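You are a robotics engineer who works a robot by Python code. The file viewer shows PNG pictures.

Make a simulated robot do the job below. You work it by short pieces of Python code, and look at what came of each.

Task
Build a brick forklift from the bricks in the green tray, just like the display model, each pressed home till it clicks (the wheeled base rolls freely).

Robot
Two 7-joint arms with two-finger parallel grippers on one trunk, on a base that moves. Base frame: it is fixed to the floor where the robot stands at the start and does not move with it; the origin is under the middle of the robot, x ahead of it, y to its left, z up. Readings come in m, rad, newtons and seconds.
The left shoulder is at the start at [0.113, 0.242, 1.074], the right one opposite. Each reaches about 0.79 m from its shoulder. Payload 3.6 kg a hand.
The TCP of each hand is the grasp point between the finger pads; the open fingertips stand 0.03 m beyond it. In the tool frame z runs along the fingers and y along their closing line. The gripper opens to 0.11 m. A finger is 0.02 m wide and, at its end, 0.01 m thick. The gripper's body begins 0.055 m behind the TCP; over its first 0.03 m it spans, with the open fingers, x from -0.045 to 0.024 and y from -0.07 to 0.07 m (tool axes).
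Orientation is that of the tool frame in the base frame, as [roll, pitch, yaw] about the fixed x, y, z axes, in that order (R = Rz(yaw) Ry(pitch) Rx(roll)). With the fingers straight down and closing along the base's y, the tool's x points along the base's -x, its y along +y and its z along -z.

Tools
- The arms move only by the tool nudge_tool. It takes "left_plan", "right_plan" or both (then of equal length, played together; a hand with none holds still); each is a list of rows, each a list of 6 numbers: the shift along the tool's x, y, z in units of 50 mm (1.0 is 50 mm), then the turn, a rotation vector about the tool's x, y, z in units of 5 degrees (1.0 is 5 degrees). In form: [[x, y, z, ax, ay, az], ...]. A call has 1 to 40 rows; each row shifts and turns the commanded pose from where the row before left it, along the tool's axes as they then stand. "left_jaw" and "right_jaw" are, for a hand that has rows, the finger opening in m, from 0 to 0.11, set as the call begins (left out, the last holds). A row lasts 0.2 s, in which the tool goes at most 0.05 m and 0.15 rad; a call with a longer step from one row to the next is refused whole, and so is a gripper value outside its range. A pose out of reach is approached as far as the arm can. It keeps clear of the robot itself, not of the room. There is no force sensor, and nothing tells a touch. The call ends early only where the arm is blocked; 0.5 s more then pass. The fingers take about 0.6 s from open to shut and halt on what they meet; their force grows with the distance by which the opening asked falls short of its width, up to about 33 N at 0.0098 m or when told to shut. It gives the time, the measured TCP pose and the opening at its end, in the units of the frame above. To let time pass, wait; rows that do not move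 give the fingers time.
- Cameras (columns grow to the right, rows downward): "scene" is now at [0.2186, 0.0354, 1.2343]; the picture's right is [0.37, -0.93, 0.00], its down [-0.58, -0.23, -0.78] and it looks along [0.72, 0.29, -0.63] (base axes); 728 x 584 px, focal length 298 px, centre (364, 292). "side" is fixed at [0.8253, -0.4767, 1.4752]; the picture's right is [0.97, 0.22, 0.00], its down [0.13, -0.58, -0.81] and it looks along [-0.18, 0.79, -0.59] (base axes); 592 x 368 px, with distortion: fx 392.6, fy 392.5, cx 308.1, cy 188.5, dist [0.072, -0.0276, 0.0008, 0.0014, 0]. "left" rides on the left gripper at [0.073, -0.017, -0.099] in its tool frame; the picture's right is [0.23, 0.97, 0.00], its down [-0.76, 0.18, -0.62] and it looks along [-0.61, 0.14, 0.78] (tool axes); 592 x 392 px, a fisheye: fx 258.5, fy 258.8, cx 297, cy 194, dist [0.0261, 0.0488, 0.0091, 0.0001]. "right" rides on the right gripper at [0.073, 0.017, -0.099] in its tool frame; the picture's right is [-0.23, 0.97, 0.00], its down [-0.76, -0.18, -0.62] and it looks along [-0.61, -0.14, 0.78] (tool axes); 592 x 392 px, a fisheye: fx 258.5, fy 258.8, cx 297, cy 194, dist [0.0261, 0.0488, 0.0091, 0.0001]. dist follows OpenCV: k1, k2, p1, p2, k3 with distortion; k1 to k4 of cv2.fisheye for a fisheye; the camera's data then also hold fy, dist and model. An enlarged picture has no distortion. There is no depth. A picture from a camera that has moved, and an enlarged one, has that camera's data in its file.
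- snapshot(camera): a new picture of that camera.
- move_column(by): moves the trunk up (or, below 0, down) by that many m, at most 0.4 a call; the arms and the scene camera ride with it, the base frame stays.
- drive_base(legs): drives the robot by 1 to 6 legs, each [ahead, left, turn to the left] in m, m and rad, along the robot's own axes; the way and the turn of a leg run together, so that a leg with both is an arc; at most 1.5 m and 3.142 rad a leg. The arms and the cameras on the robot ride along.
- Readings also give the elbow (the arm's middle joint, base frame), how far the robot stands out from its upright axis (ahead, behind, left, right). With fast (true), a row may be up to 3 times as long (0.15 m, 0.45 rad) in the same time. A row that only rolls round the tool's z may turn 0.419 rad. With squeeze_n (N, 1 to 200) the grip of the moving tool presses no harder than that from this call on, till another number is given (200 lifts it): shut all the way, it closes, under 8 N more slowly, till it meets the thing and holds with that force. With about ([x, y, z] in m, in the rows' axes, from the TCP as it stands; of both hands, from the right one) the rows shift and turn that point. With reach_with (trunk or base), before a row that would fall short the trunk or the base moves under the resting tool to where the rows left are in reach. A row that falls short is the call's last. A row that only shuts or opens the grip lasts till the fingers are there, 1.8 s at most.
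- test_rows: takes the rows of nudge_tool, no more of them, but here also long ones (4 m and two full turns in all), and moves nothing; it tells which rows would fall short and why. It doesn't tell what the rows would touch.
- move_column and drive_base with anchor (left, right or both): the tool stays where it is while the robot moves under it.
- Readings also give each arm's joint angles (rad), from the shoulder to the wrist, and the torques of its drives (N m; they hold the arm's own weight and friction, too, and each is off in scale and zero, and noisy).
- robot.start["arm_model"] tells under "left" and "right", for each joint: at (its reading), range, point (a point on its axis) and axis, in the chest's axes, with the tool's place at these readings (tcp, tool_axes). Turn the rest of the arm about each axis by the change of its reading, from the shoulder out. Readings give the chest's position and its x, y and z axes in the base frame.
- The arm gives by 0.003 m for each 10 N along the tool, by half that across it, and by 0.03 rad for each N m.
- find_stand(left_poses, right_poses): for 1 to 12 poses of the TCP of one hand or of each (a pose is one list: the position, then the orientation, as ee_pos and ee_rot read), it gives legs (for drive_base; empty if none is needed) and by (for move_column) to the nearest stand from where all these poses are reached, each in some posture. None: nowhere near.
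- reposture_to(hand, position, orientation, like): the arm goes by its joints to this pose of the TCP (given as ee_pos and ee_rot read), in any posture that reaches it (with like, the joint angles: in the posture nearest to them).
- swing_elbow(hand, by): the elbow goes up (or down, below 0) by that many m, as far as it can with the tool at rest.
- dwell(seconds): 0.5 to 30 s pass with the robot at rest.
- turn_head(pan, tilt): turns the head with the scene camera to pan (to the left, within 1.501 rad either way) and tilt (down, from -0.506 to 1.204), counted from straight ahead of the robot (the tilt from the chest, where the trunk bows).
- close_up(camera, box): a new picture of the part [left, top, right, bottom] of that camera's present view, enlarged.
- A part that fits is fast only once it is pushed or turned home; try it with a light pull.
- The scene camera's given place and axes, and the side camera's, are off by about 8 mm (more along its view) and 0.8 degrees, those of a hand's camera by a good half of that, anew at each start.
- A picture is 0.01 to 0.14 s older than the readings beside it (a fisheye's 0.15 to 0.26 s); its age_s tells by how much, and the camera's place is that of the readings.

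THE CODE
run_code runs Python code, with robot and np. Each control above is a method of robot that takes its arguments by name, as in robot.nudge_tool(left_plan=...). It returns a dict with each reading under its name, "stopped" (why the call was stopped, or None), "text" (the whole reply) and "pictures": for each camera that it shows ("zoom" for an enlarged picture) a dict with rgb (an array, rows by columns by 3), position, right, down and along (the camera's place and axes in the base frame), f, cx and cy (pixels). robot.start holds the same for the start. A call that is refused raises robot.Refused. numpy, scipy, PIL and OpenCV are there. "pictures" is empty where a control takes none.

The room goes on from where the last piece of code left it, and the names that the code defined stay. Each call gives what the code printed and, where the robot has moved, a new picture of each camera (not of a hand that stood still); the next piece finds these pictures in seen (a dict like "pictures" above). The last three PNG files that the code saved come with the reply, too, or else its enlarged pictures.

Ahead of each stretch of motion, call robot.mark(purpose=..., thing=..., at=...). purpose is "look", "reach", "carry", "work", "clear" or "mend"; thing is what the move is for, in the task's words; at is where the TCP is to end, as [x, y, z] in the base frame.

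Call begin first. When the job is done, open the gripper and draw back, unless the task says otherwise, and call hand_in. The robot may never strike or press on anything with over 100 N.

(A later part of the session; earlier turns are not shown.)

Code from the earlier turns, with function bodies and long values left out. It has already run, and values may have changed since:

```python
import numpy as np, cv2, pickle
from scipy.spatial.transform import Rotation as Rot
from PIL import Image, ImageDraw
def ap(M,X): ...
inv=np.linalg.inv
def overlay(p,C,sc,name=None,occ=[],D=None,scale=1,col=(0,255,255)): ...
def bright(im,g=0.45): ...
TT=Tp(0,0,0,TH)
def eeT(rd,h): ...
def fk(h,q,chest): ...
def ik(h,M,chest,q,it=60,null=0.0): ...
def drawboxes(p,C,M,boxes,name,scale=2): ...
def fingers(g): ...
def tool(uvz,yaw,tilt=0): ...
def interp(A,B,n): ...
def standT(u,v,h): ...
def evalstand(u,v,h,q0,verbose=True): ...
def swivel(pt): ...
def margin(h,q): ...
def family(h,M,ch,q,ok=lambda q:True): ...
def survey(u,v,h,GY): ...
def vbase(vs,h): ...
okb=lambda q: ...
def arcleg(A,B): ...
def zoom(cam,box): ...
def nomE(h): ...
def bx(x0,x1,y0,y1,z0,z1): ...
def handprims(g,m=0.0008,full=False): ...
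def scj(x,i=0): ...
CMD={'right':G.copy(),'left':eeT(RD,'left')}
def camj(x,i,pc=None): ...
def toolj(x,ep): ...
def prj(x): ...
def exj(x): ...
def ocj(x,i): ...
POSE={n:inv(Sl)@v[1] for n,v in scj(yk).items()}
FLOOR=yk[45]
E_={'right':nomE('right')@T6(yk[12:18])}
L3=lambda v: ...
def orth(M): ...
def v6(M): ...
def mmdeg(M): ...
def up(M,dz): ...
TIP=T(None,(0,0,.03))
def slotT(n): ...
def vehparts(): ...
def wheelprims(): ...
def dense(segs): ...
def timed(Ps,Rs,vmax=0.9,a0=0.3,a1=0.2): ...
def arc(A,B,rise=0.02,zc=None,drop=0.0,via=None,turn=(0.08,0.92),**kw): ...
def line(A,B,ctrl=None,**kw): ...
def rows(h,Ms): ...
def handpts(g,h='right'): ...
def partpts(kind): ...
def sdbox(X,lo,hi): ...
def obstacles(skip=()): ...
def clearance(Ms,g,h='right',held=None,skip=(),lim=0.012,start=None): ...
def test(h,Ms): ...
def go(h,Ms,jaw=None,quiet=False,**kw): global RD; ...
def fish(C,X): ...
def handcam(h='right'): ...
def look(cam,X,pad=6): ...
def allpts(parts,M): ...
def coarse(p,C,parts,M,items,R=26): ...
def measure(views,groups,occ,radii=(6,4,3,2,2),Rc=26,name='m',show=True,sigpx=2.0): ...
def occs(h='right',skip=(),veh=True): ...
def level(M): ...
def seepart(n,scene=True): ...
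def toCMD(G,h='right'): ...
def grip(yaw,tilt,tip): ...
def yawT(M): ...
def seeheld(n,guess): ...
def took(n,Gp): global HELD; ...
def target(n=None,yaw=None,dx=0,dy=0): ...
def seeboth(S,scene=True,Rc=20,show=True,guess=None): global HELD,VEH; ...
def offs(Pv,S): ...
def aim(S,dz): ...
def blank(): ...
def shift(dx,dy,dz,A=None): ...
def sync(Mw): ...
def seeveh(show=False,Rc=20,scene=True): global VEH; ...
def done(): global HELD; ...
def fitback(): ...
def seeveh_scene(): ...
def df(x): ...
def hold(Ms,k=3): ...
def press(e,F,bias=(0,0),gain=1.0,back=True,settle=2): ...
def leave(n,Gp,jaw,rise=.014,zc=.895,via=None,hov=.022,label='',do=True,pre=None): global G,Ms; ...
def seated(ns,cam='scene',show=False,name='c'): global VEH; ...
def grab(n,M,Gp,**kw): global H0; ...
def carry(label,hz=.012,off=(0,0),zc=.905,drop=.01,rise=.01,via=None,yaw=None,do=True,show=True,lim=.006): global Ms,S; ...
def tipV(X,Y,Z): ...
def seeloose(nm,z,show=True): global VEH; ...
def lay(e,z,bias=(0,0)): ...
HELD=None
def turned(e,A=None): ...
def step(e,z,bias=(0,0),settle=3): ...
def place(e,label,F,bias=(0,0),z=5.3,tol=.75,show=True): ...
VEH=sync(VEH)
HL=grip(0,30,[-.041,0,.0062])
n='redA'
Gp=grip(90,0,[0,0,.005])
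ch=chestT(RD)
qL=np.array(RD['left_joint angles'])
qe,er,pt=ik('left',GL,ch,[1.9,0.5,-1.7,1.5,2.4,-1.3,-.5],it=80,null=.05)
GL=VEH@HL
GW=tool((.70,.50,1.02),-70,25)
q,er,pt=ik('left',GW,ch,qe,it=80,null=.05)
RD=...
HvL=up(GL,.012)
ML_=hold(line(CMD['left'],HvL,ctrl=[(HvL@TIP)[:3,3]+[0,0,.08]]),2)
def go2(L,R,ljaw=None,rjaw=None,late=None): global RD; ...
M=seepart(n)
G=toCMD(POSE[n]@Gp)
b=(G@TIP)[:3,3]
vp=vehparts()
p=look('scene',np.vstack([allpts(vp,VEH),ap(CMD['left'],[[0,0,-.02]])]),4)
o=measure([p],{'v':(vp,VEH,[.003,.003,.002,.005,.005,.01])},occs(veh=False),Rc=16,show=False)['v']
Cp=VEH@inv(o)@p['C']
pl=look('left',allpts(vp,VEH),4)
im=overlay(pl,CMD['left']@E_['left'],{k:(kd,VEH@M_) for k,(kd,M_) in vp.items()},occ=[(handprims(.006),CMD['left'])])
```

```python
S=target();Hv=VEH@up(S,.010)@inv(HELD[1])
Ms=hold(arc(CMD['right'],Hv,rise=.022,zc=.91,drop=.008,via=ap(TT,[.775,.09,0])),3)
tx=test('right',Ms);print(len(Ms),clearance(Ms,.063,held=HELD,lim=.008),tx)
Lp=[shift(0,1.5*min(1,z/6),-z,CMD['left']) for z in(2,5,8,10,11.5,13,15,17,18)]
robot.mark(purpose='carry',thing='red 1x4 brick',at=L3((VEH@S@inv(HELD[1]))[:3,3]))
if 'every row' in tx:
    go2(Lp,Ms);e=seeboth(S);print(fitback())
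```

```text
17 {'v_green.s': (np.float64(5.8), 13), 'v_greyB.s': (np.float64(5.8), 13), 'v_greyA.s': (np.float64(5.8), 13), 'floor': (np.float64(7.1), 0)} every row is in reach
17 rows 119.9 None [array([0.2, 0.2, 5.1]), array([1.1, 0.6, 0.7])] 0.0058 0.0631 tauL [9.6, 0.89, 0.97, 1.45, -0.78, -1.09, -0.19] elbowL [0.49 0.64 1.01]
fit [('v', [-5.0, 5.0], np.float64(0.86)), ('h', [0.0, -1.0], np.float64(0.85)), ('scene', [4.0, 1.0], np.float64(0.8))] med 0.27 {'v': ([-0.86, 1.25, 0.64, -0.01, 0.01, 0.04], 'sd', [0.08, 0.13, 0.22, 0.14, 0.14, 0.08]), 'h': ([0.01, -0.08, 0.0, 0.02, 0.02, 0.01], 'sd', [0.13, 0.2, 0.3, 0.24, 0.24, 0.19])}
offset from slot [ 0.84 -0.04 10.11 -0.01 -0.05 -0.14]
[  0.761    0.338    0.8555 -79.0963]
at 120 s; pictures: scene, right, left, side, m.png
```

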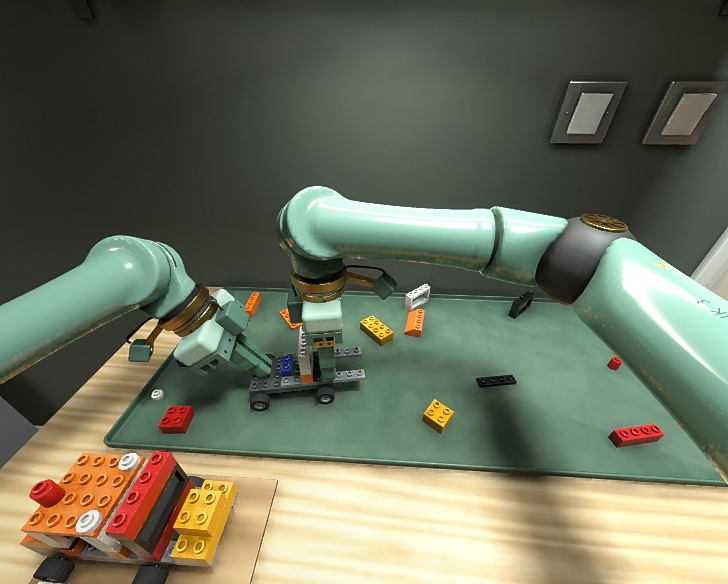

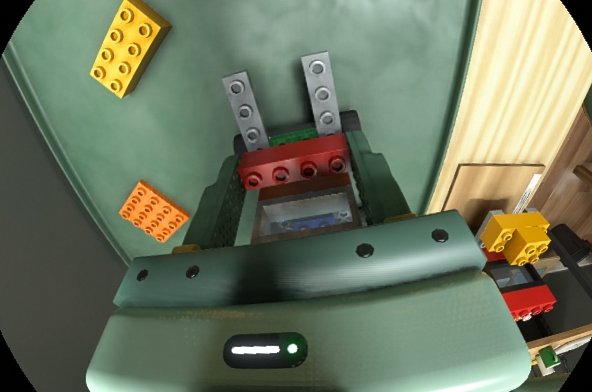

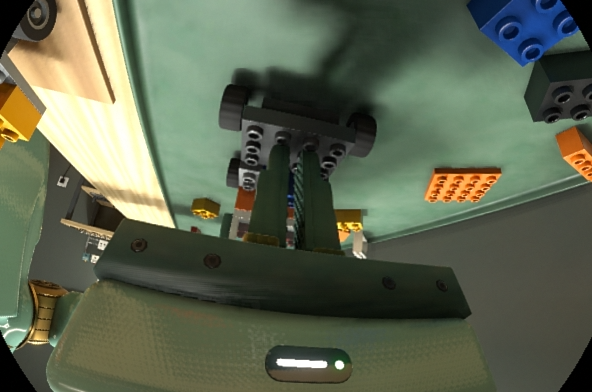

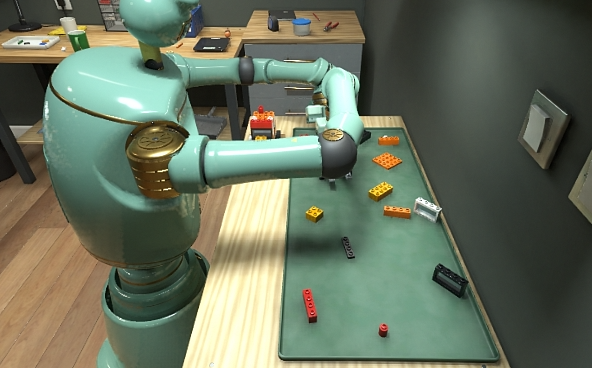

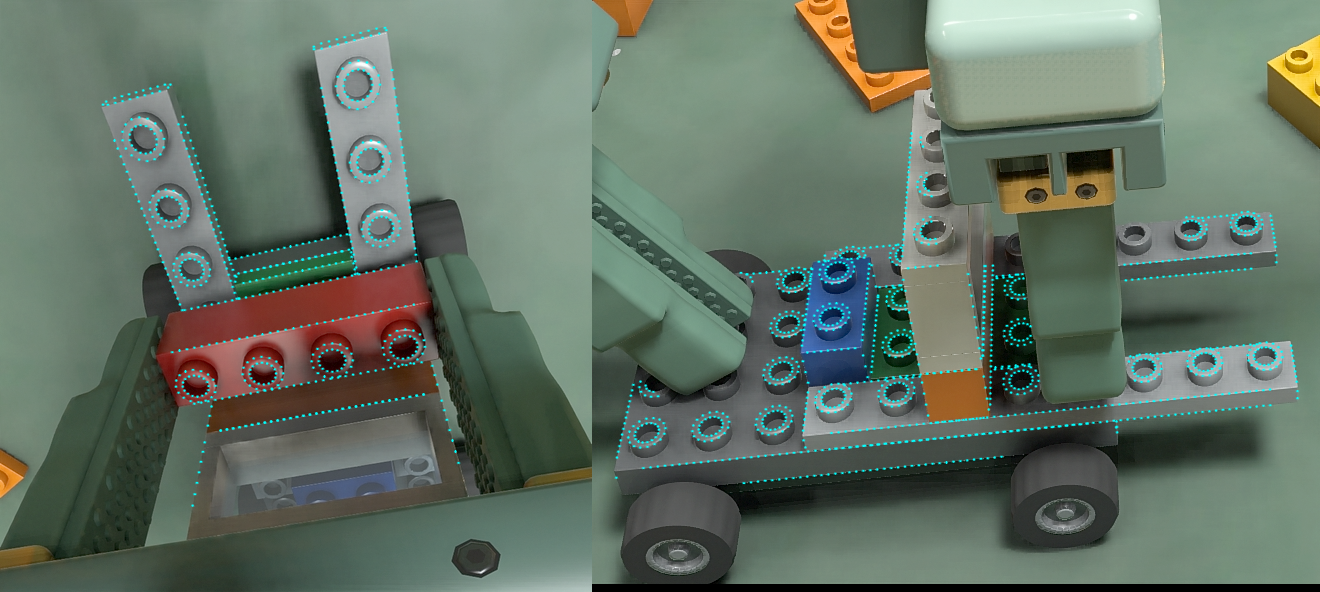

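```python
e=place(e,'red 1x4 brick',18);print(RD['left_joint torques'],fitback())
```

```text
6 rows t=121.2 stop=None err=[ 0.89 -0.26  1.85 -0.06 -0.02 -0.11] gap=0.0631 q=[ 1.85  0.36 -1.52  1.58  2.24 -1.99  0.47] elbow=[ 0.74 -0.01  1.08] tau=[16.36, -0.35, 7.2, 0.21, 0.04, -0.05, 0.06]
fit [('v', [-1.0, -2.0], np.float64(0.88)), ('h', [0.0, -1.0], np.float64(0.85)), ('scene', [1.0, 1.0], np.float64(0.81))] med 0.25 {'v': ([0.69, 0.14, 0.65, 0.01, 0.0, -0.03], 'sd', [0.08, 0.13, 0.23, 0.14, 0.14, 0.08]), 'h': ([0.0, -0.06, 0.02, 0.04, 0.02, -0.0], 'sd', [0.13, 0.2, 0.3, 0.24, 0.25, 0.19])}
offset from slot [ 0.02 -0.65  5.78 -0.02 -0.04 -0.12]
11 rows t=123.5 stop=None err=[ 0.32  0.22  1.63 -0.07 -0.15  0.01] gap=0.0631 q=[ 1.83  0.36 -1.52  1.58  2.22 -1.98  0.46] elbow=[ 0.74 -0.01  1.07] tau=[14.0, -0.74, 6.4, 0.22, 0.12, 0.0, 0.07]
fit [('v', [2.0, 0.0], np.float64(0.83)), ('h', [0.0, 0.0], np.float64(0.82)), ('scene', [1.0, 2.0], np.float64(0.82))] med 0.25 {'v': ([-0.58, -0.38, -1.17, 0.0, 0.0, 0.03], 'sd', [0.08, 0.13, 0.19, 0.14, 0.14, 0.08]), 'h': ([0.01, -0.02, 0.02, 0.11, 0.02, -0.02], 'sd', [0.13, 0.21, 0.31, 0.25, 0.25, 0.2])}
offset from slot [-0.08 -0.03 -0.04  0.09 -0.02 -0.05]
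[9.49, 0.77, 1.45, 1.34, -0.79, -1.04, -0.2] [  0.7608   0.3379   0.8549 -79.0987]
at 124 s; pictures: scene, right, side, m.png
```

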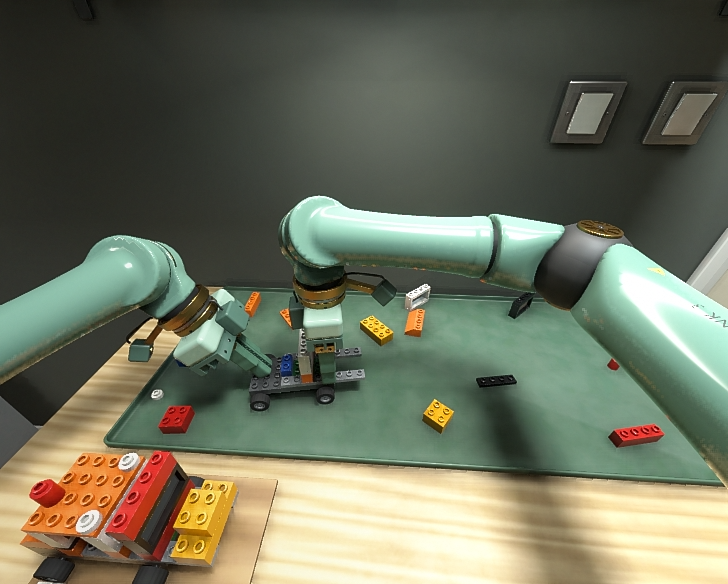

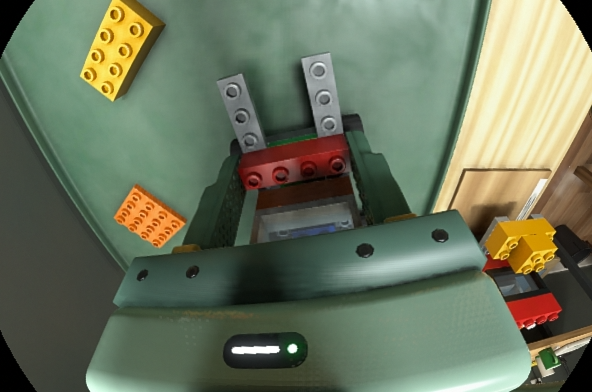

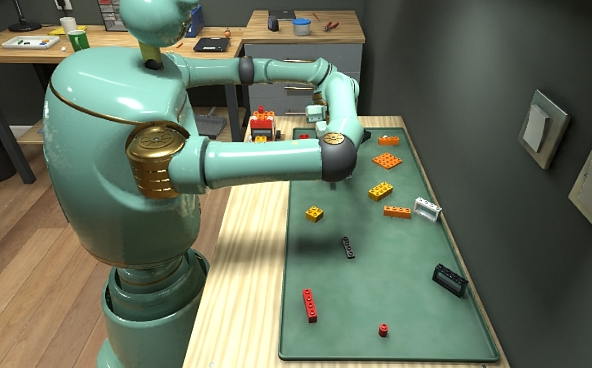

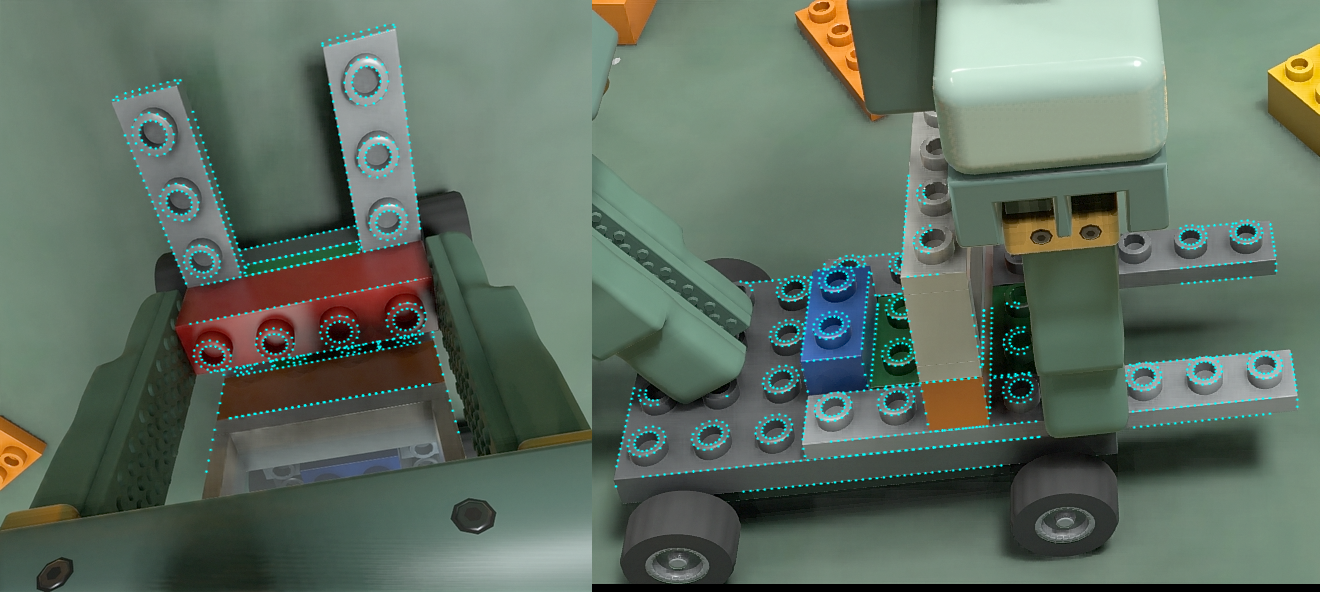

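```python
def fin():
    global VEH
    done();VEH=sync(VEH);VEH[2,3]=FLOOR+.031
fin()
n='yel24';Gp=grip(90,0,[0,0,.005])
M=leave(n,Gp,.076,rise=.024,zc=.90,hov=.028,label='yellow 2x4 brick')
grab(n,M,Gp);e=None
if .060<RD['right_finger_gap']<.065: e=carry('yellow 2x4 brick',hz=.010,zc=.895,drop=.006,rise=.03)
```

```text
yaw 132.5 12 {'v_redA': (np.float64(5.9), 1)} {'yel24': (np.float64(6.2), 1), 'floor': (np.float64(5.0), 1)} every row is in reach
12 rows t=126.0 stop=None err=[ 0.03 -0.02  0.98  0.03 -0.02  0.12] gap=0.0763 q=[ 1.7   0.46 -1.31  1.27  2.13 -2.14 -0.45] elbow=[ 0.74 -0.04  1.04] tau=[16.54, 0.61, 6.96, 1.36, -0.1, -0.01, 0.08]
fit [('p', [0.0, 2.0], np.float64(0.91))] med 0.34 {'p': ([0.23, 0.65, -0.43, 0.03, 0.03, -0.03], 'sd', [0.07, 0.11, 0.18, 0.13, 0.15, 0.11])}
moved by [ 0.19  0.68 -1.4   0.    0.   -0.15]
2 rows t=128.2 stop=None err=[-0.23 -0.78  1.58 -0.18 -0.16 -0.02] gap=0.0628 q=[ 1.63  0.46 -1.3   1.27  2.05 -2.08 -0.48] elbow=[ 0.74 -0.04  1.02] tau=[16.77, 0.34, 6.64, 1.28, 0.02, -0.07, 0.07]
fit [('h', [0.0, 1.0], np.float64(0.88))] med 0.33 {'h': ([0.0, 0.01, 0.35, 0.21, -0.01, 0.24], 'sd', [0.11, 0.13, 0.17, 0.18, 0.25, 0.16])}
in hand off [ 0.    0.01  0.35  0.21 -0.01  0.24]
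yaw 100.6 13 {'v_greyB.s': (np.float64(5.8), 9), 'v_greyA.s': (np.float64(5.8), 9)} every row is in reach
13 rows t=131.0 stop=None err=[ 0.    1.02  1.53  0.13 -0.05 -0.2 ] gap=0.0628 q=[ 1.85  0.48 -1.51  1.68  2.26 -2.01  0.46] elbow=[ 0.74 -0.04  1.08] tau=[15.24, 0.55, 7.39, 0.29, -0.04, -0.01, 0.07]
fit [('v', [1.0, 5.0], np.float64(0.83)), ('h', [0.0, 0.0], np.float64(0.91)), ('scene', [9.0, -2.0], np.float64(0.81))] med 0.26 {'v': ([-0.59, -0.2, 1.14, -0.01, -0.03, -0.05], 'sd', [0.15, 0.18, 0.23, 0.14, 0.16, 0.13]), 'h': ([-0.02, -0.04, 0.07, 0.08, 0.01, 0.01], 'sd', [0.09, 0.12, 0.16, 0.18, 0.2, 0.13])}
offset from slot [-0.35  0.73 10.41  0.1   0.2  -0.14]
at 131 s; pictures: scene, right, side, m.png
```

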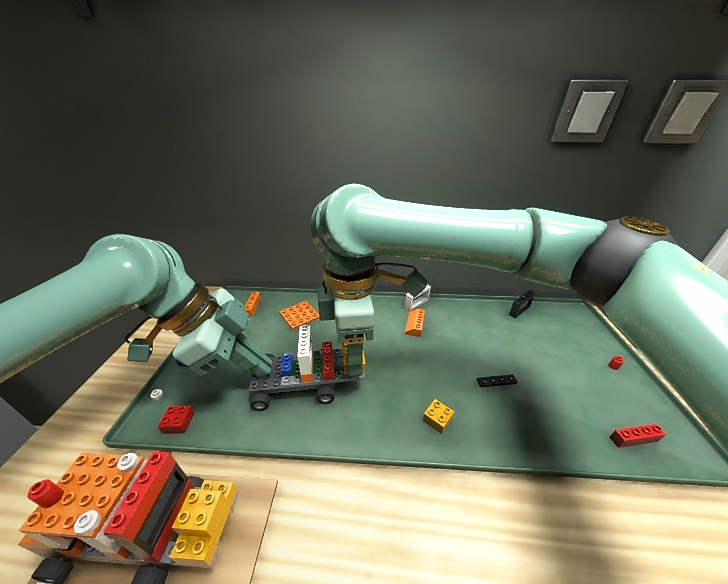

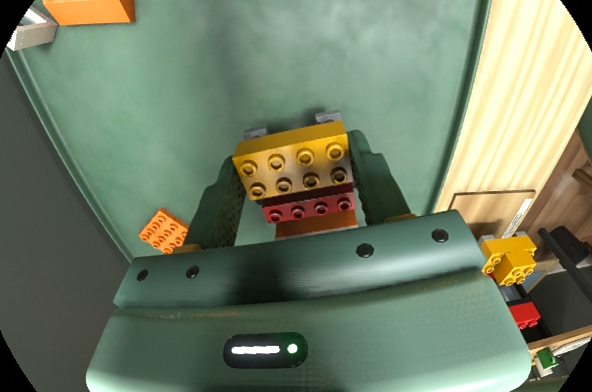

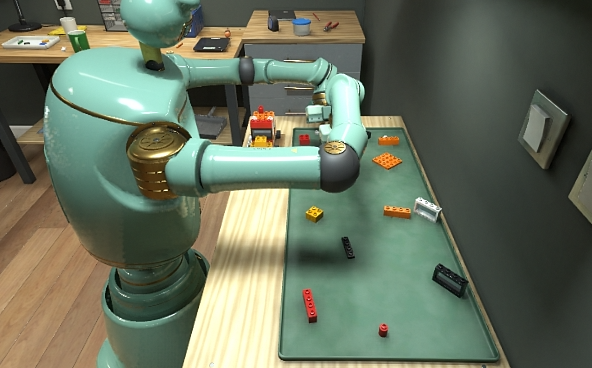

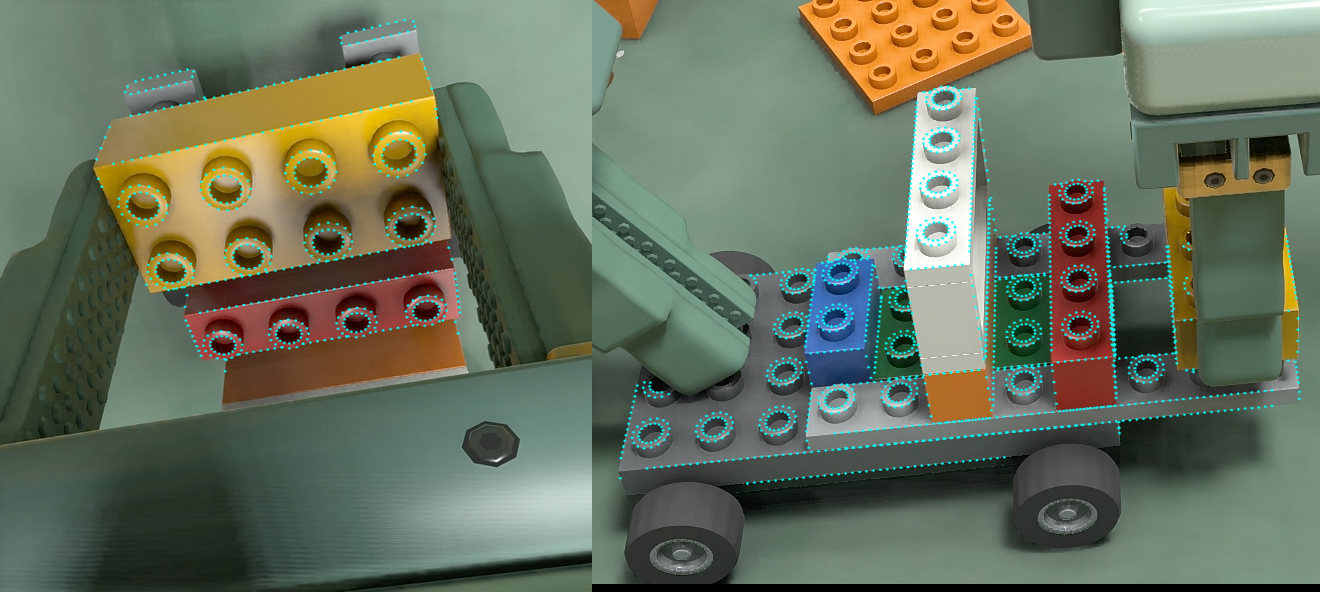

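```python
dx,dy,dz=-e[0],-e[1],5.3-e[2]
go2([shift(0,0,-1,CMD['left']),shift(0,0,-2.2,CMD['left'])],hold([shift(dx*.8,dy*.8,dz*.4),shift(dx,dy,dz*.85),shift(dx,dy,dz)],3))
e=seeboth(S,show=False)
if np.hypot(e[0],e[1])<1.1 and e[2]>4.4:
    robot.mark(purpose='work',thing='yellow 2x4 brick',at=L3((VEH@S@inv(HELD[1]))[:3,3]))
    press(e,16,gain=.8);e=seeboth(S);print(RD['left_joint torques'],fitback())
```

```text
6 rows 132.2 None [array([-0.2,  0.7,  7.3]), array([-0.6,  0.7,  0.9])] 0.0054 0.0628 tauL [7.97, 1.66, -0.18, 1.12, -1.12, -1.38, -0.21] elbowL [0.49 0.64 1.01]
fit [('v', [1.0, 0.0], np.float64(0.82)), ('h', [0.0, 0.0], np.float64(0.91)), ('scene', [4.0, -1.0], np.float64(0.82))] med 0.26 {'v': ([-0.3, -0.1, -0.49, 0.01, 0.0, 0.01], 'sd', [0.15, 0.18, 0.24, 0.14, 0.16, 0.13]), 'h': ([-0.02, -0.06, 0.1, 0.06, 0.01, 0.02], 'sd', [0.09, 0.12, 0.16, 0.18, 0.2, 0.13])}
offset from slot [ 0.34 -0.49  5.24  0.2   0.18 -0.14]
11 rows t=134.5 stop=None err=[ 0.98 -0.57  1.48  0.28 -0.11 -0.2 ] gap=0.0628 q=[ 1.83  0.48 -1.51  1.69  2.22 -1.99  0.45] elbow=[ 0.74 -0.04  1.07] tau=[15.12, 0.4, 7.35, 0.55, 0.0, -0.13, 0.09]
fit [('v', [-6.0, -6.0], np.float64(0.72)), ('h', [0.0, 0.0], np.float64(0.91)), ('scene', [-2.0, 1.0], np.float64(0.8))] med 0.28 {'v': ([1.91, 0.88, -0.19, -0.05, 0.03, -0.05], 'sd', [0.14, 0.18, 0.25, 0.14, 0.16, 0.13]), 'h': ([-0.01, -0.02, 0.16, 0.1, 0.07, -0.02], 'sd', [0.09, 0.12, 0.17, 0.18, 0.2, 0.14])}
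offset from slot [-0.14  0.01 -0.17  0.19  0.31 -0.13]
[8.24, 1.36, 0.25, 0.37, -1.42, -1.4, -0.2] [  0.7611   0.3369   0.8553 -79.1915]
at 135 s; pictures: scene, right, side, m.png
```

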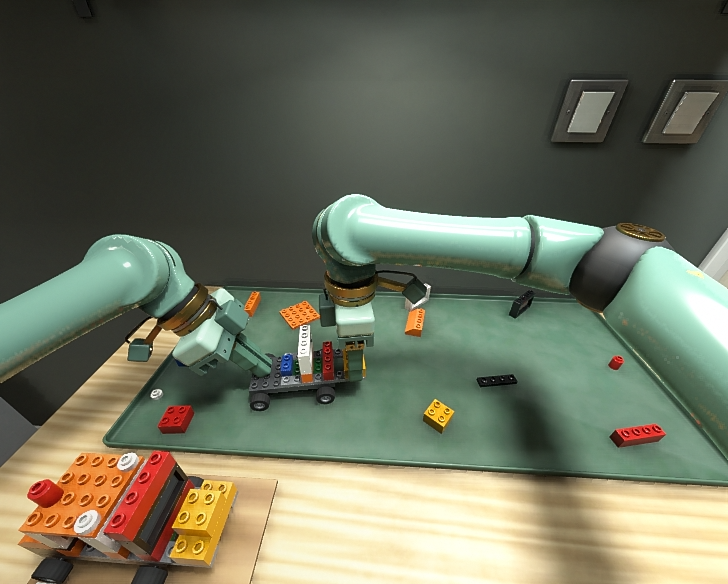

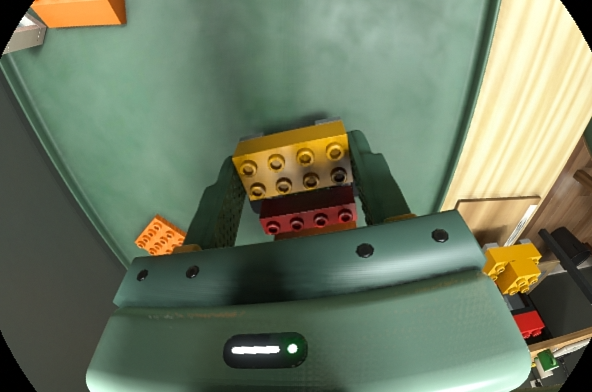

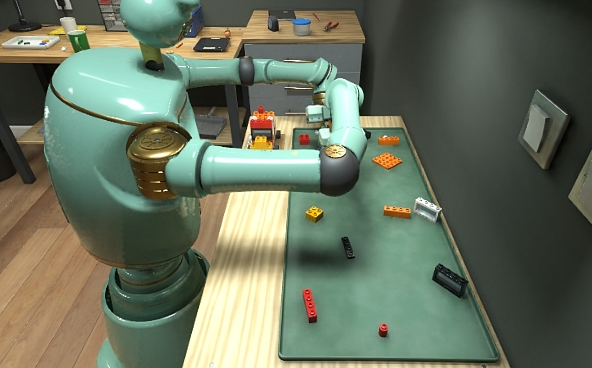

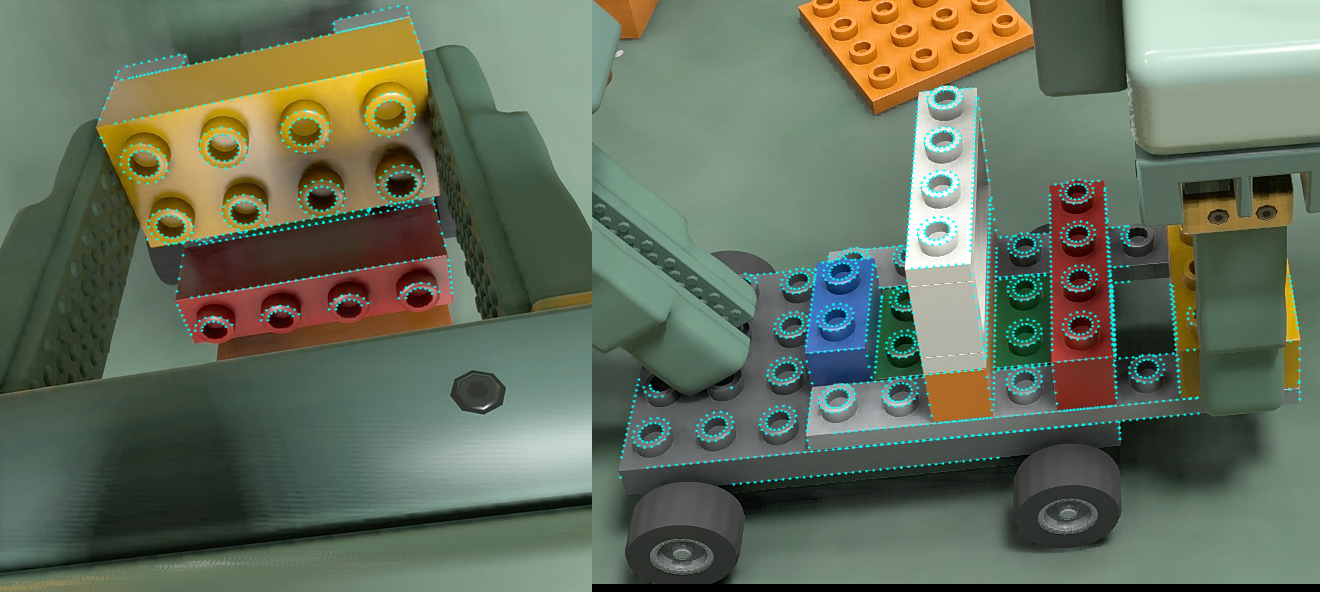

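```python
fin()
n='yel22';Gp=grip(270,0,[0,0,.0075])
M=leave(n,Gp,.072,rise=.024,zc=.90,hov=.024,label='yellow 2x2 brick')
grab(n,M,Gp);e=None
if .028<RD['right_finger_gap']<.033: e=carry('yellow 2x2 brick',hz=.010,zc=.915,drop=.006,rise=.025,show=False)
if e is not None: e=place(e,'yellow 2x2 brick',16)
```

```text
yaw 142.9 13 {'v_yel24': (np.float64(3.6), 1), 'v_yel24.s': (np.float64(6.4), 1)} {'floor': (np.float64(7.5), 1)} every row is in reach
13 rows t=137.2 stop=None err=[ 0.34 -1.74  1.68 -0.05 -0.04 -0.02] gap=0.0718 q=[ 1.66  0.92 -1.35  2.24  2.26 -2.11 -0.13] elbow=[ 0.7  -0.18  1.04] tau=[11.76, 1.14, 6.5, 0.03, 0.09, -0.04, 0.14]
fit [('p', [-2.0, -1.0], np.float64(0.91))] med 0.34 {'p': ([-0.22, -0.02, -0.21, -0.01, -0.0, -0.08], 'sd', [0.06, 0.15, 0.26, 0.14, 0.13, 0.16])}
moved by [-1.71 -1.11 -1.89  0.    0.   -0.06]
2 rows t=139.1 stop=None err=[-0.08 -1.32  2.46 -0.11 -0.08  0.04] gap=0.0304 q=[ 1.58  0.91 -1.35  2.23  2.16 -2.07 -0.15] elbow=[ 0.7  -0.17  1.02] tau=[11.36, 0.51, 6.66, 0.82, 0.02, -0.12, 0.07]
fit [('h', [0.0, -1.0], np.float64(0.88))] med 0.4 {'h': ([0.05, 0.44, 0.44, 0.02, 0.15, 0.1], 'sd', [0.11, 0.15, 0.21, 0.18, 0.26, 0.2])}
in hand off [0.05 0.44 0.44 0.02 0.15 0.1 ]
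yaw 100.9 14 {'v_yel24.s': (np.float64(5.8), 10)} every row is in reach
14 rows t=142.0 stop=None err=[-0.76 -0.63  2.92 -0.13 -0.19  0.07] gap=0.0304 q=[ 1.91  0.48 -1.51  1.67  2.33 -2.04  0.46] elbow=[ 0.74 -0.04  1.09] tau=[15.8, 0.33, 7.45, -0.07, 0.06, -0.09, 0.09]
fit [('v', [4.0, 1.0], np.float64(0.79)), ('h', [-1.0, -1.0], np.float64(0.9)), ('scene', [4.0, -6.0], np.float64(0.8))] med 0.33 {'v': ([0.29, -0.5, 1.81, 0.01, 0.12, -0.32], 'sd', [0.13, 0.16, 0.18, 0.14, 0.11, 0.09]), 'h': ([-0.07, 0.12, -0.01, -0.03, 0.04, 0.04], 'sd', [0.11, 0.13, 0.19, 0.21, 0.24, 0.19])}
offset from slot [ 0.15  0.24 11.3   0.15 -0.28  0.42]
6 rows t=143.3 stop=None err=[-0.48  0.13  1.62 -0.17 -0.08  0.08] gap=0.0304 q=[ 1.9   0.48 -1.52  1.67  2.31 -2.03  0.47] elbow=[ 0.74 -0.04  1.09] tau=[15.59, -0.32, 7.32, -0.06, 0.04, -0.04, 0.09]
fit [('v', [-3.0, 0.0], np.float64(0.85)), ('h', [-1.0, -1.0], np.float64(0.89)), ('scene', [1.0, 2.0], np.float64(0.82))] med 0.31 {'v': ([-0.25, 0.66, -0.82, -0.02, -0.01, 0.05], 'sd', [0.13, 0.17, 0.18, 0.14, 0.12, 0.09]), 'h': ([-0.07, 0.17, 0.03, -0.01, 0.02, -0.0], 'sd', [0.11, 0.14, 0.2, 0.21, 0.24, 0.19])}
offset from slot [-0.27 -0.28  4.83  0.04 -0.29 -0.07]
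11 rows t=145.6 stop=None err=[-0.48 -0.07  2.85  0.01 -0.06  0.2 ] gap=0.0304 q=[ 1.89  0.48 -1.52  1.68  2.3  -2.02  0.46] elbow=[ 0.74 -0.04  1.09] tau=[14.54, 0.24, 6.74, -0.69, -0.44, -0.34, 0.05]
fit [('v', [0.0, 0.0], np.float64(0.87)), ('h', [0.0, 0.0], np.float64(0.87)), ('scene', [3.0, -1.0], np.float64(0.82))] med 0.3 {'v': ([0.01, -0.26, 0.23, -0.01, 0.03, 0.1], 'sd', [0.14, 0.18, 0.19, 0.14, 0.12, 0.1]), 'h': ([-0.08, 0.18, 0.03, 0.04, 0.05, -0.0], 'sd', [0.11, 0.15, 0.21, 0.22, 0.24, 0.19])}
offset from slot [ 0.01  0.02  0.04  0.13 -0.19 -0.05]
at 146 s; pictures: scene, right, side, m.png
```

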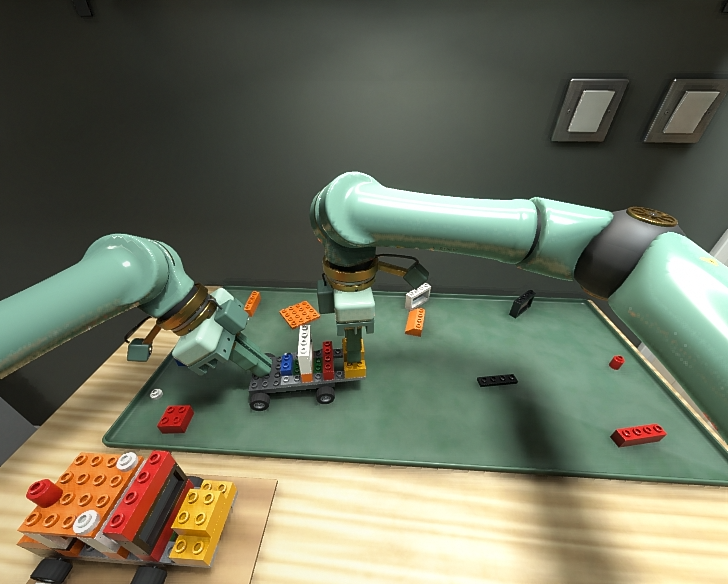

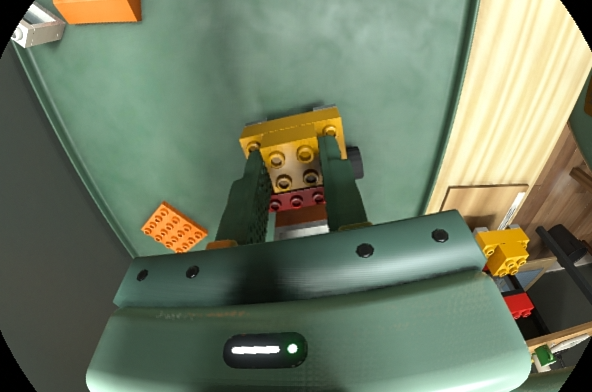

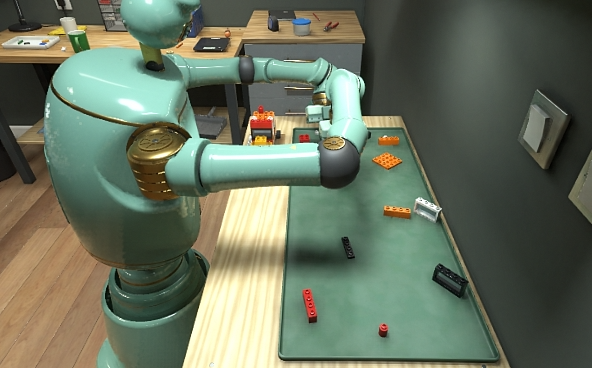

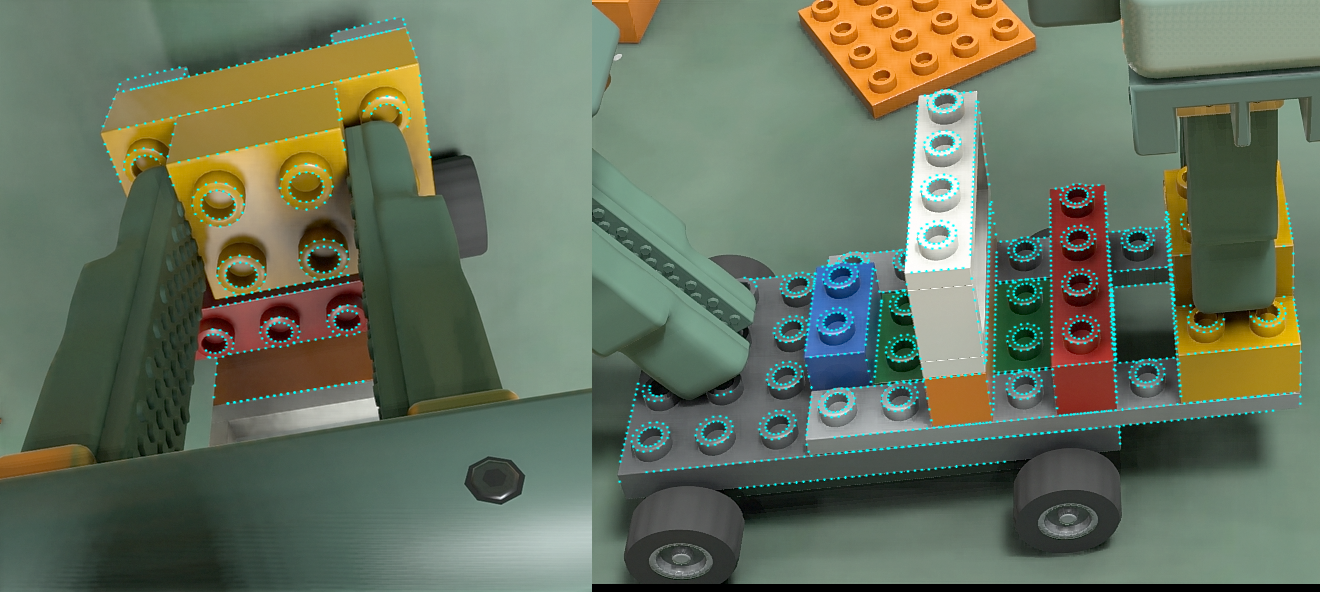

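```python
fin()
n='winK';Gp=grip(90,13,[0,.003,.012])
leave(n,Gp,.074,rise=.02,zc=.92,hov=.038,via=ap(TT,[.85,.04,0]),do=False)
cl=clearance(Ms+[G],.074,lim=.035);print({k:v for k,v in cl.items() if not k.startswith('v_')})
if min(cl.get(k,(99,))[0] for k in('wall','switch'))>8:
    M=leave(n,Gp,.074,rise=.02,zc=.92,hov=.038,via=ap(TT,[.85,.04,0]),label='black window')
```

```text
yaw 42.9 17 {} {'winK': (np.float64(5.2), 1), 'rim': (np.float64(2.2), 1)} every row is in reach
{'winK': (np.float64(5.2), 17), 'winK.s': (np.float64(8.2), 17), 'wall': (np.float64(16.0), 17), 'floor': (np.float64(9.8), 17), 'rim': (np.float64(2.2), 17)}
yaw 42.9 17 {} {'winK': (np.float64(5.2), 1), 'rim': (np.float64(2.2), 1)} every row is in reach
17 rows t=149.1 stop=None err=[-0.68 -0.75  4.12 -0.04 -0.28 -0.07] gap=0.0742 q=[ 1.77  1.15 -1.4   1.24  2.11 -1.74  0.22] elbow=[ 0.67 -0.23  1.06] tau=[13.07, 1.2, 6.83, 0.7, 0.06, 0.16, 0.11]
fit [('p', [8.0, 0.0], np.float64(0.79))] med 0.28 {'p': ([-1.21, -0.3, 0.89, 0.05, -0.08, -0.1], 'sd', [0.1, 0.17, 0.2, 0.13, 0.14, 0.18])}
moved by [-1.44  0.54 -3.25  0.    0.   -0.03]
at 149 s; pictures: scene, right, side, m.png
```

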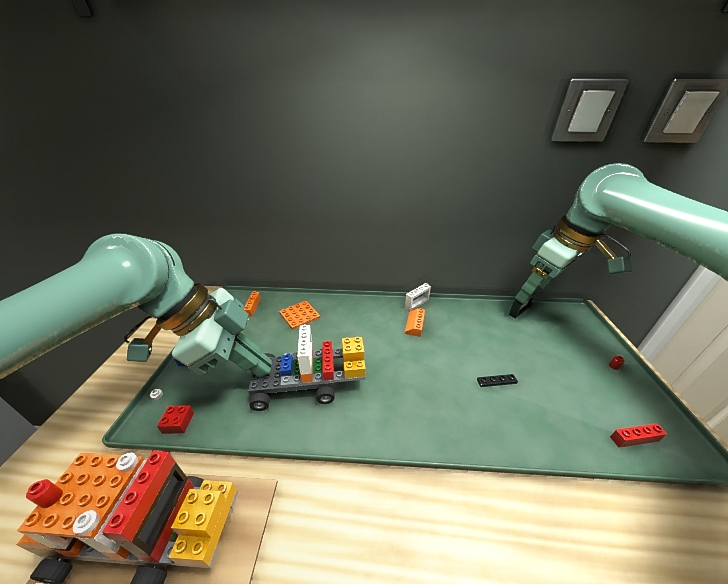

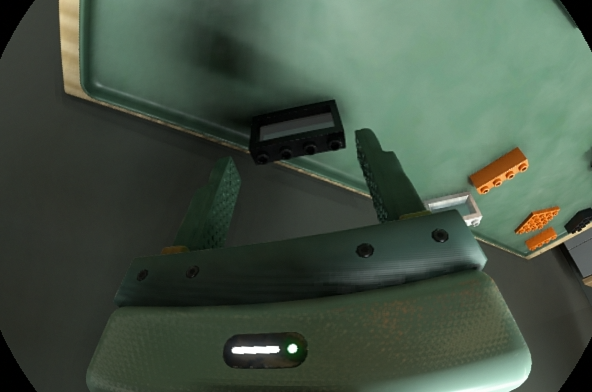

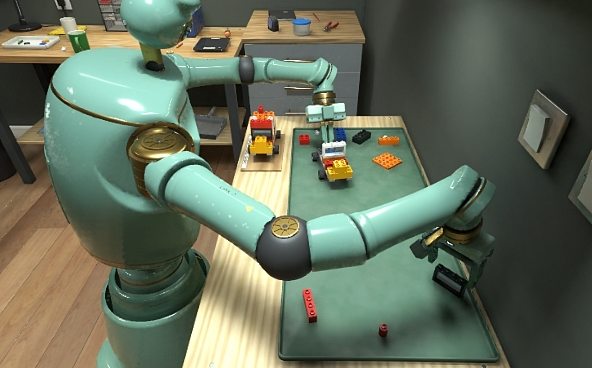

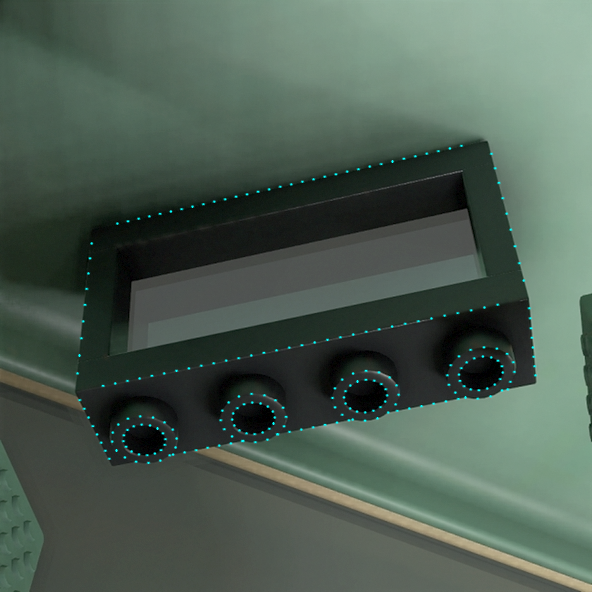

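```python
Gp=grip(90,13,[0,.0026,.016])
grab(n,M,Gp);e=None
if .060<RD['right_finger_gap']<.065: e=carry('black window',hz=.010,zc=.95,drop=.02,rise=.008,via=ap(TT,[.84,.07,0]),lim=.012)
```

```text
2 rows t=151.0 stop=None err=[-0.51 -1.1   1.69 -0.05  0.1  -0.07] gap=0.0628 q=[ 1.69  1.12 -1.4   1.2   2.07 -1.65  0.17] elbow=[ 0.67 -0.23  1.05] tau=[13.06, 2.06, 6.99, 0.77, 0.16, 0.04, 0.13]
fit [('h', [2.0, 2.0], np.float64(0.78))] med 0.35 {'h': ([0.14, -0.06, 0.48, 0.19, -0.32, -0.12], 'sd', [0.17, 0.21, 0.19, 0.22, 0.24, 0.31])}
in hand off [ 0.14 -0.06  0.48  0.19 -0.32 -0.12]
yaw 100.7 19 {'v_winA': (np.float64(11.7), 14), 'v_redA': (np.float64(10.0), 15), 'v_redA.s': (np.float64(6.5), 15), 'rim': (np.float64(5.2), 0)} every row is in reach
19 rows t=155.0 stop=None err=[-1.24  0.34  0.11 -0.09 -0.17  0.03] gap=0.0628 q=[ 1.85  0.49 -1.41  1.68  2.23 -1.83  0.36] elbow=[ 0.74 -0.04  1.08] tau=[15.59, 0.28, 7.59, -0.24, 0.14, 0.07, 0.09]
fit [('v', [6.0, 0.0], np.float64(0.8)), ('h', [0.0, 0.0], np.float64(0.92)), ('scene', [3.0, -7.0], np.float64(0.81))] med 0.29 {'v': ([-0.88, -1.15, -0.62, -0.04, 0.03, -0.03], 'sd', [0.09, 0.13, 0.11, 0.09, 0.08, 0.06]), 'h': ([-0.04, -0.38, 0.28, 0.02, 0.01, 0.01], 'sd', [0.13, 0.18, 0.17, 0.19, 0.18, 0.21])}
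offset from slot [ 0.54  0.2  11.03  0.15 -0.16  0.06]
at 155 s; pictures: scene, right, side, m.png
```

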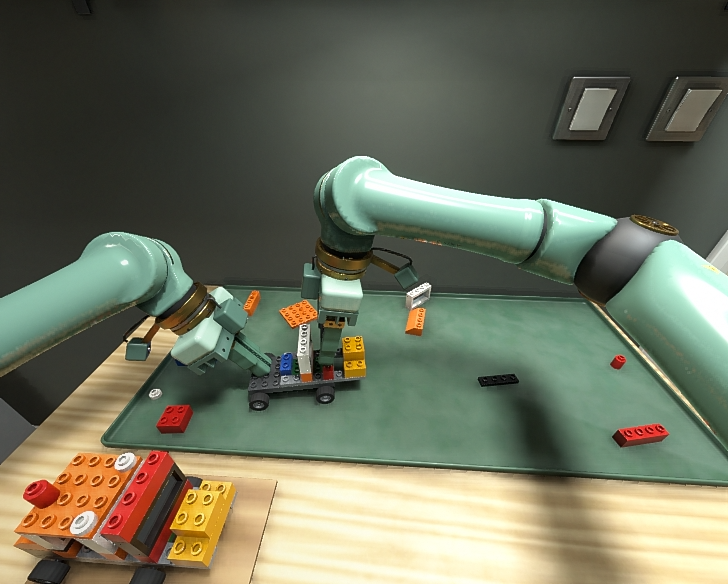

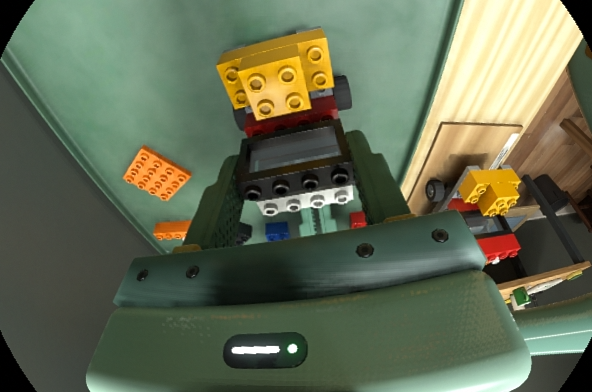

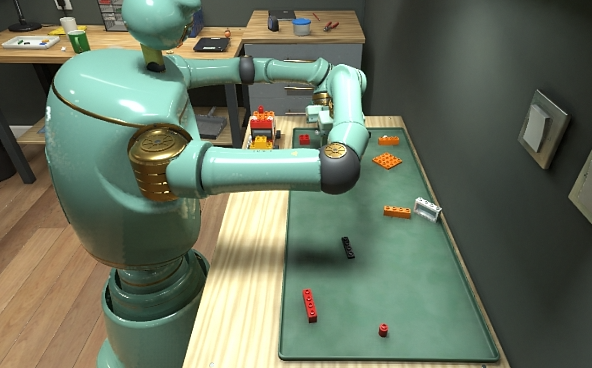

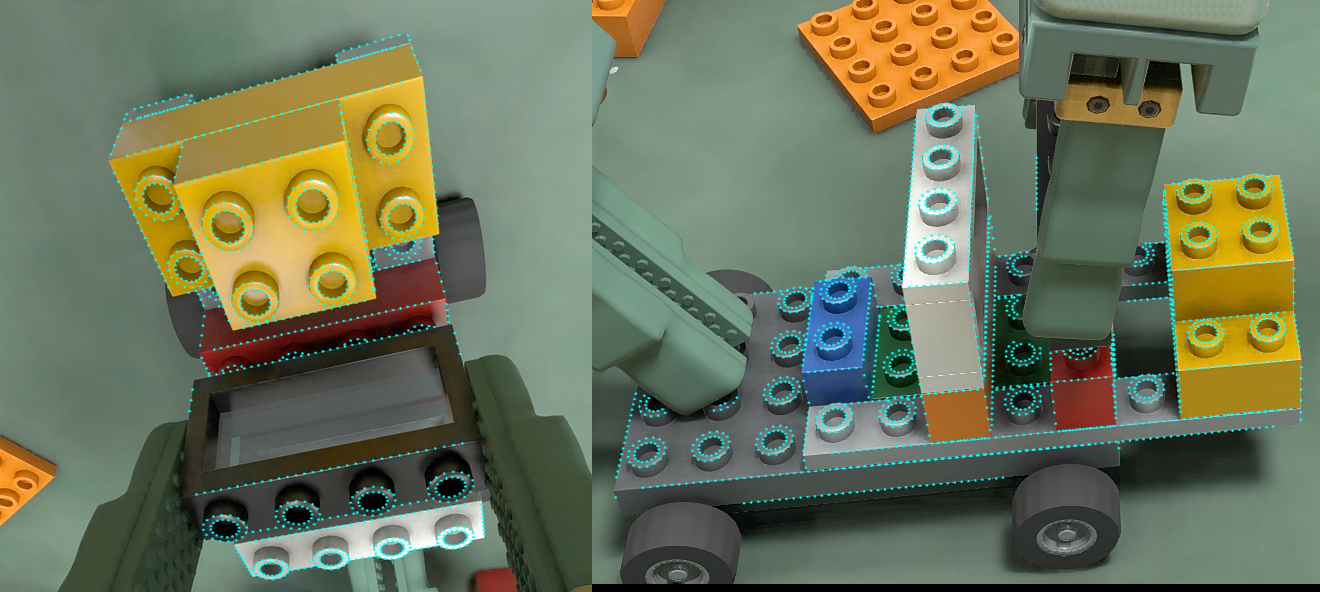

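```python
print(RD['left_joint torques'],RD['chest position'],RD['trunk travel left (down, up)'])
e=place(e,'black window',17);print(RD['left_joint torques'],fitback())
```

```text
[8.67, 1.28, 0.01, 0.75, -1.3, -1.32, -0.19] [0.2783, 0.2607, 1.0723] [-0.188, 0.575]
6 rows t=156.3 stop=None err=[ 0.06 -0.78  2.04 -0.09 -0.17  0.03] gap=0.0628 q=[ 1.84  0.49 -1.42  1.69  2.22 -1.83  0.36] elbow=[ 0.74 -0.05  1.07] tau=[15.79, -0.07, 7.62, 0.35, 0.06, 0.13, 0.09]
fit [('v', [-5.0, -2.0], np.float64(0.7)), ('h', [-1.0, 0.0], np.float64(0.89)), ('scene', [0.0, -4.0], np.float64(0.8))] med 0.29 {'v': ([1.47, 0.95, 1.11, 0.06, -0.01, 0.0], 'sd', [0.08, 0.13, 0.11, 0.09, 0.07, 0.06]), 'h': ([-0.03, -0.35, 0.27, 0.03, 0.0, 0.0], 'sd', [0.13, 0.18, 0.16, 0.19, 0.18, 0.21])}
offset from slot [ 0.05 -0.15  6.09  0.09 -0.13  0.05]
11 rows t=158.6 stop=None err=[-0.33 -0.66  2.03  0.07 -0.1  -0.03] gap=0.0628 q=[ 1.83  0.5  -1.42  1.69  2.2  -1.81  0.35] elbow=[ 0.75 -0.05  1.07] tau=[14.13, -0.15, 6.74, 0.54, 0.28, -0.14, 0.03]
fit [('v', [2.0, -2.0], np.float64(0.85)), ('h', [0.0, 0.0], np.float64(0.92)), ('scene', [-1.0, -4.0], np.float64(0.82))] med 0.31 {'v': ([-0.39, -0.37, -1.05, -0.07, -0.07, 0.02], 'sd', [0.09, 0.13, 0.11, 0.09, 0.07, 0.06]), 'h': ([-0.02, -0.11, 0.22, 0.21, -0.0, -0.02], 'sd', [0.14, 0.2, 0.18, 0.21, 0.18, 0.21])}
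offset from slot [-0.19 -0.02 -0.06  0.17  0.29 -0.04]
[8.49, 1.59, 0.26, 0.57, -1.37, -1.49, -0.25] [  0.7599   0.3371   0.8543 -79.3655]
at 159 s; pictures: scene, right, side, m.png
```

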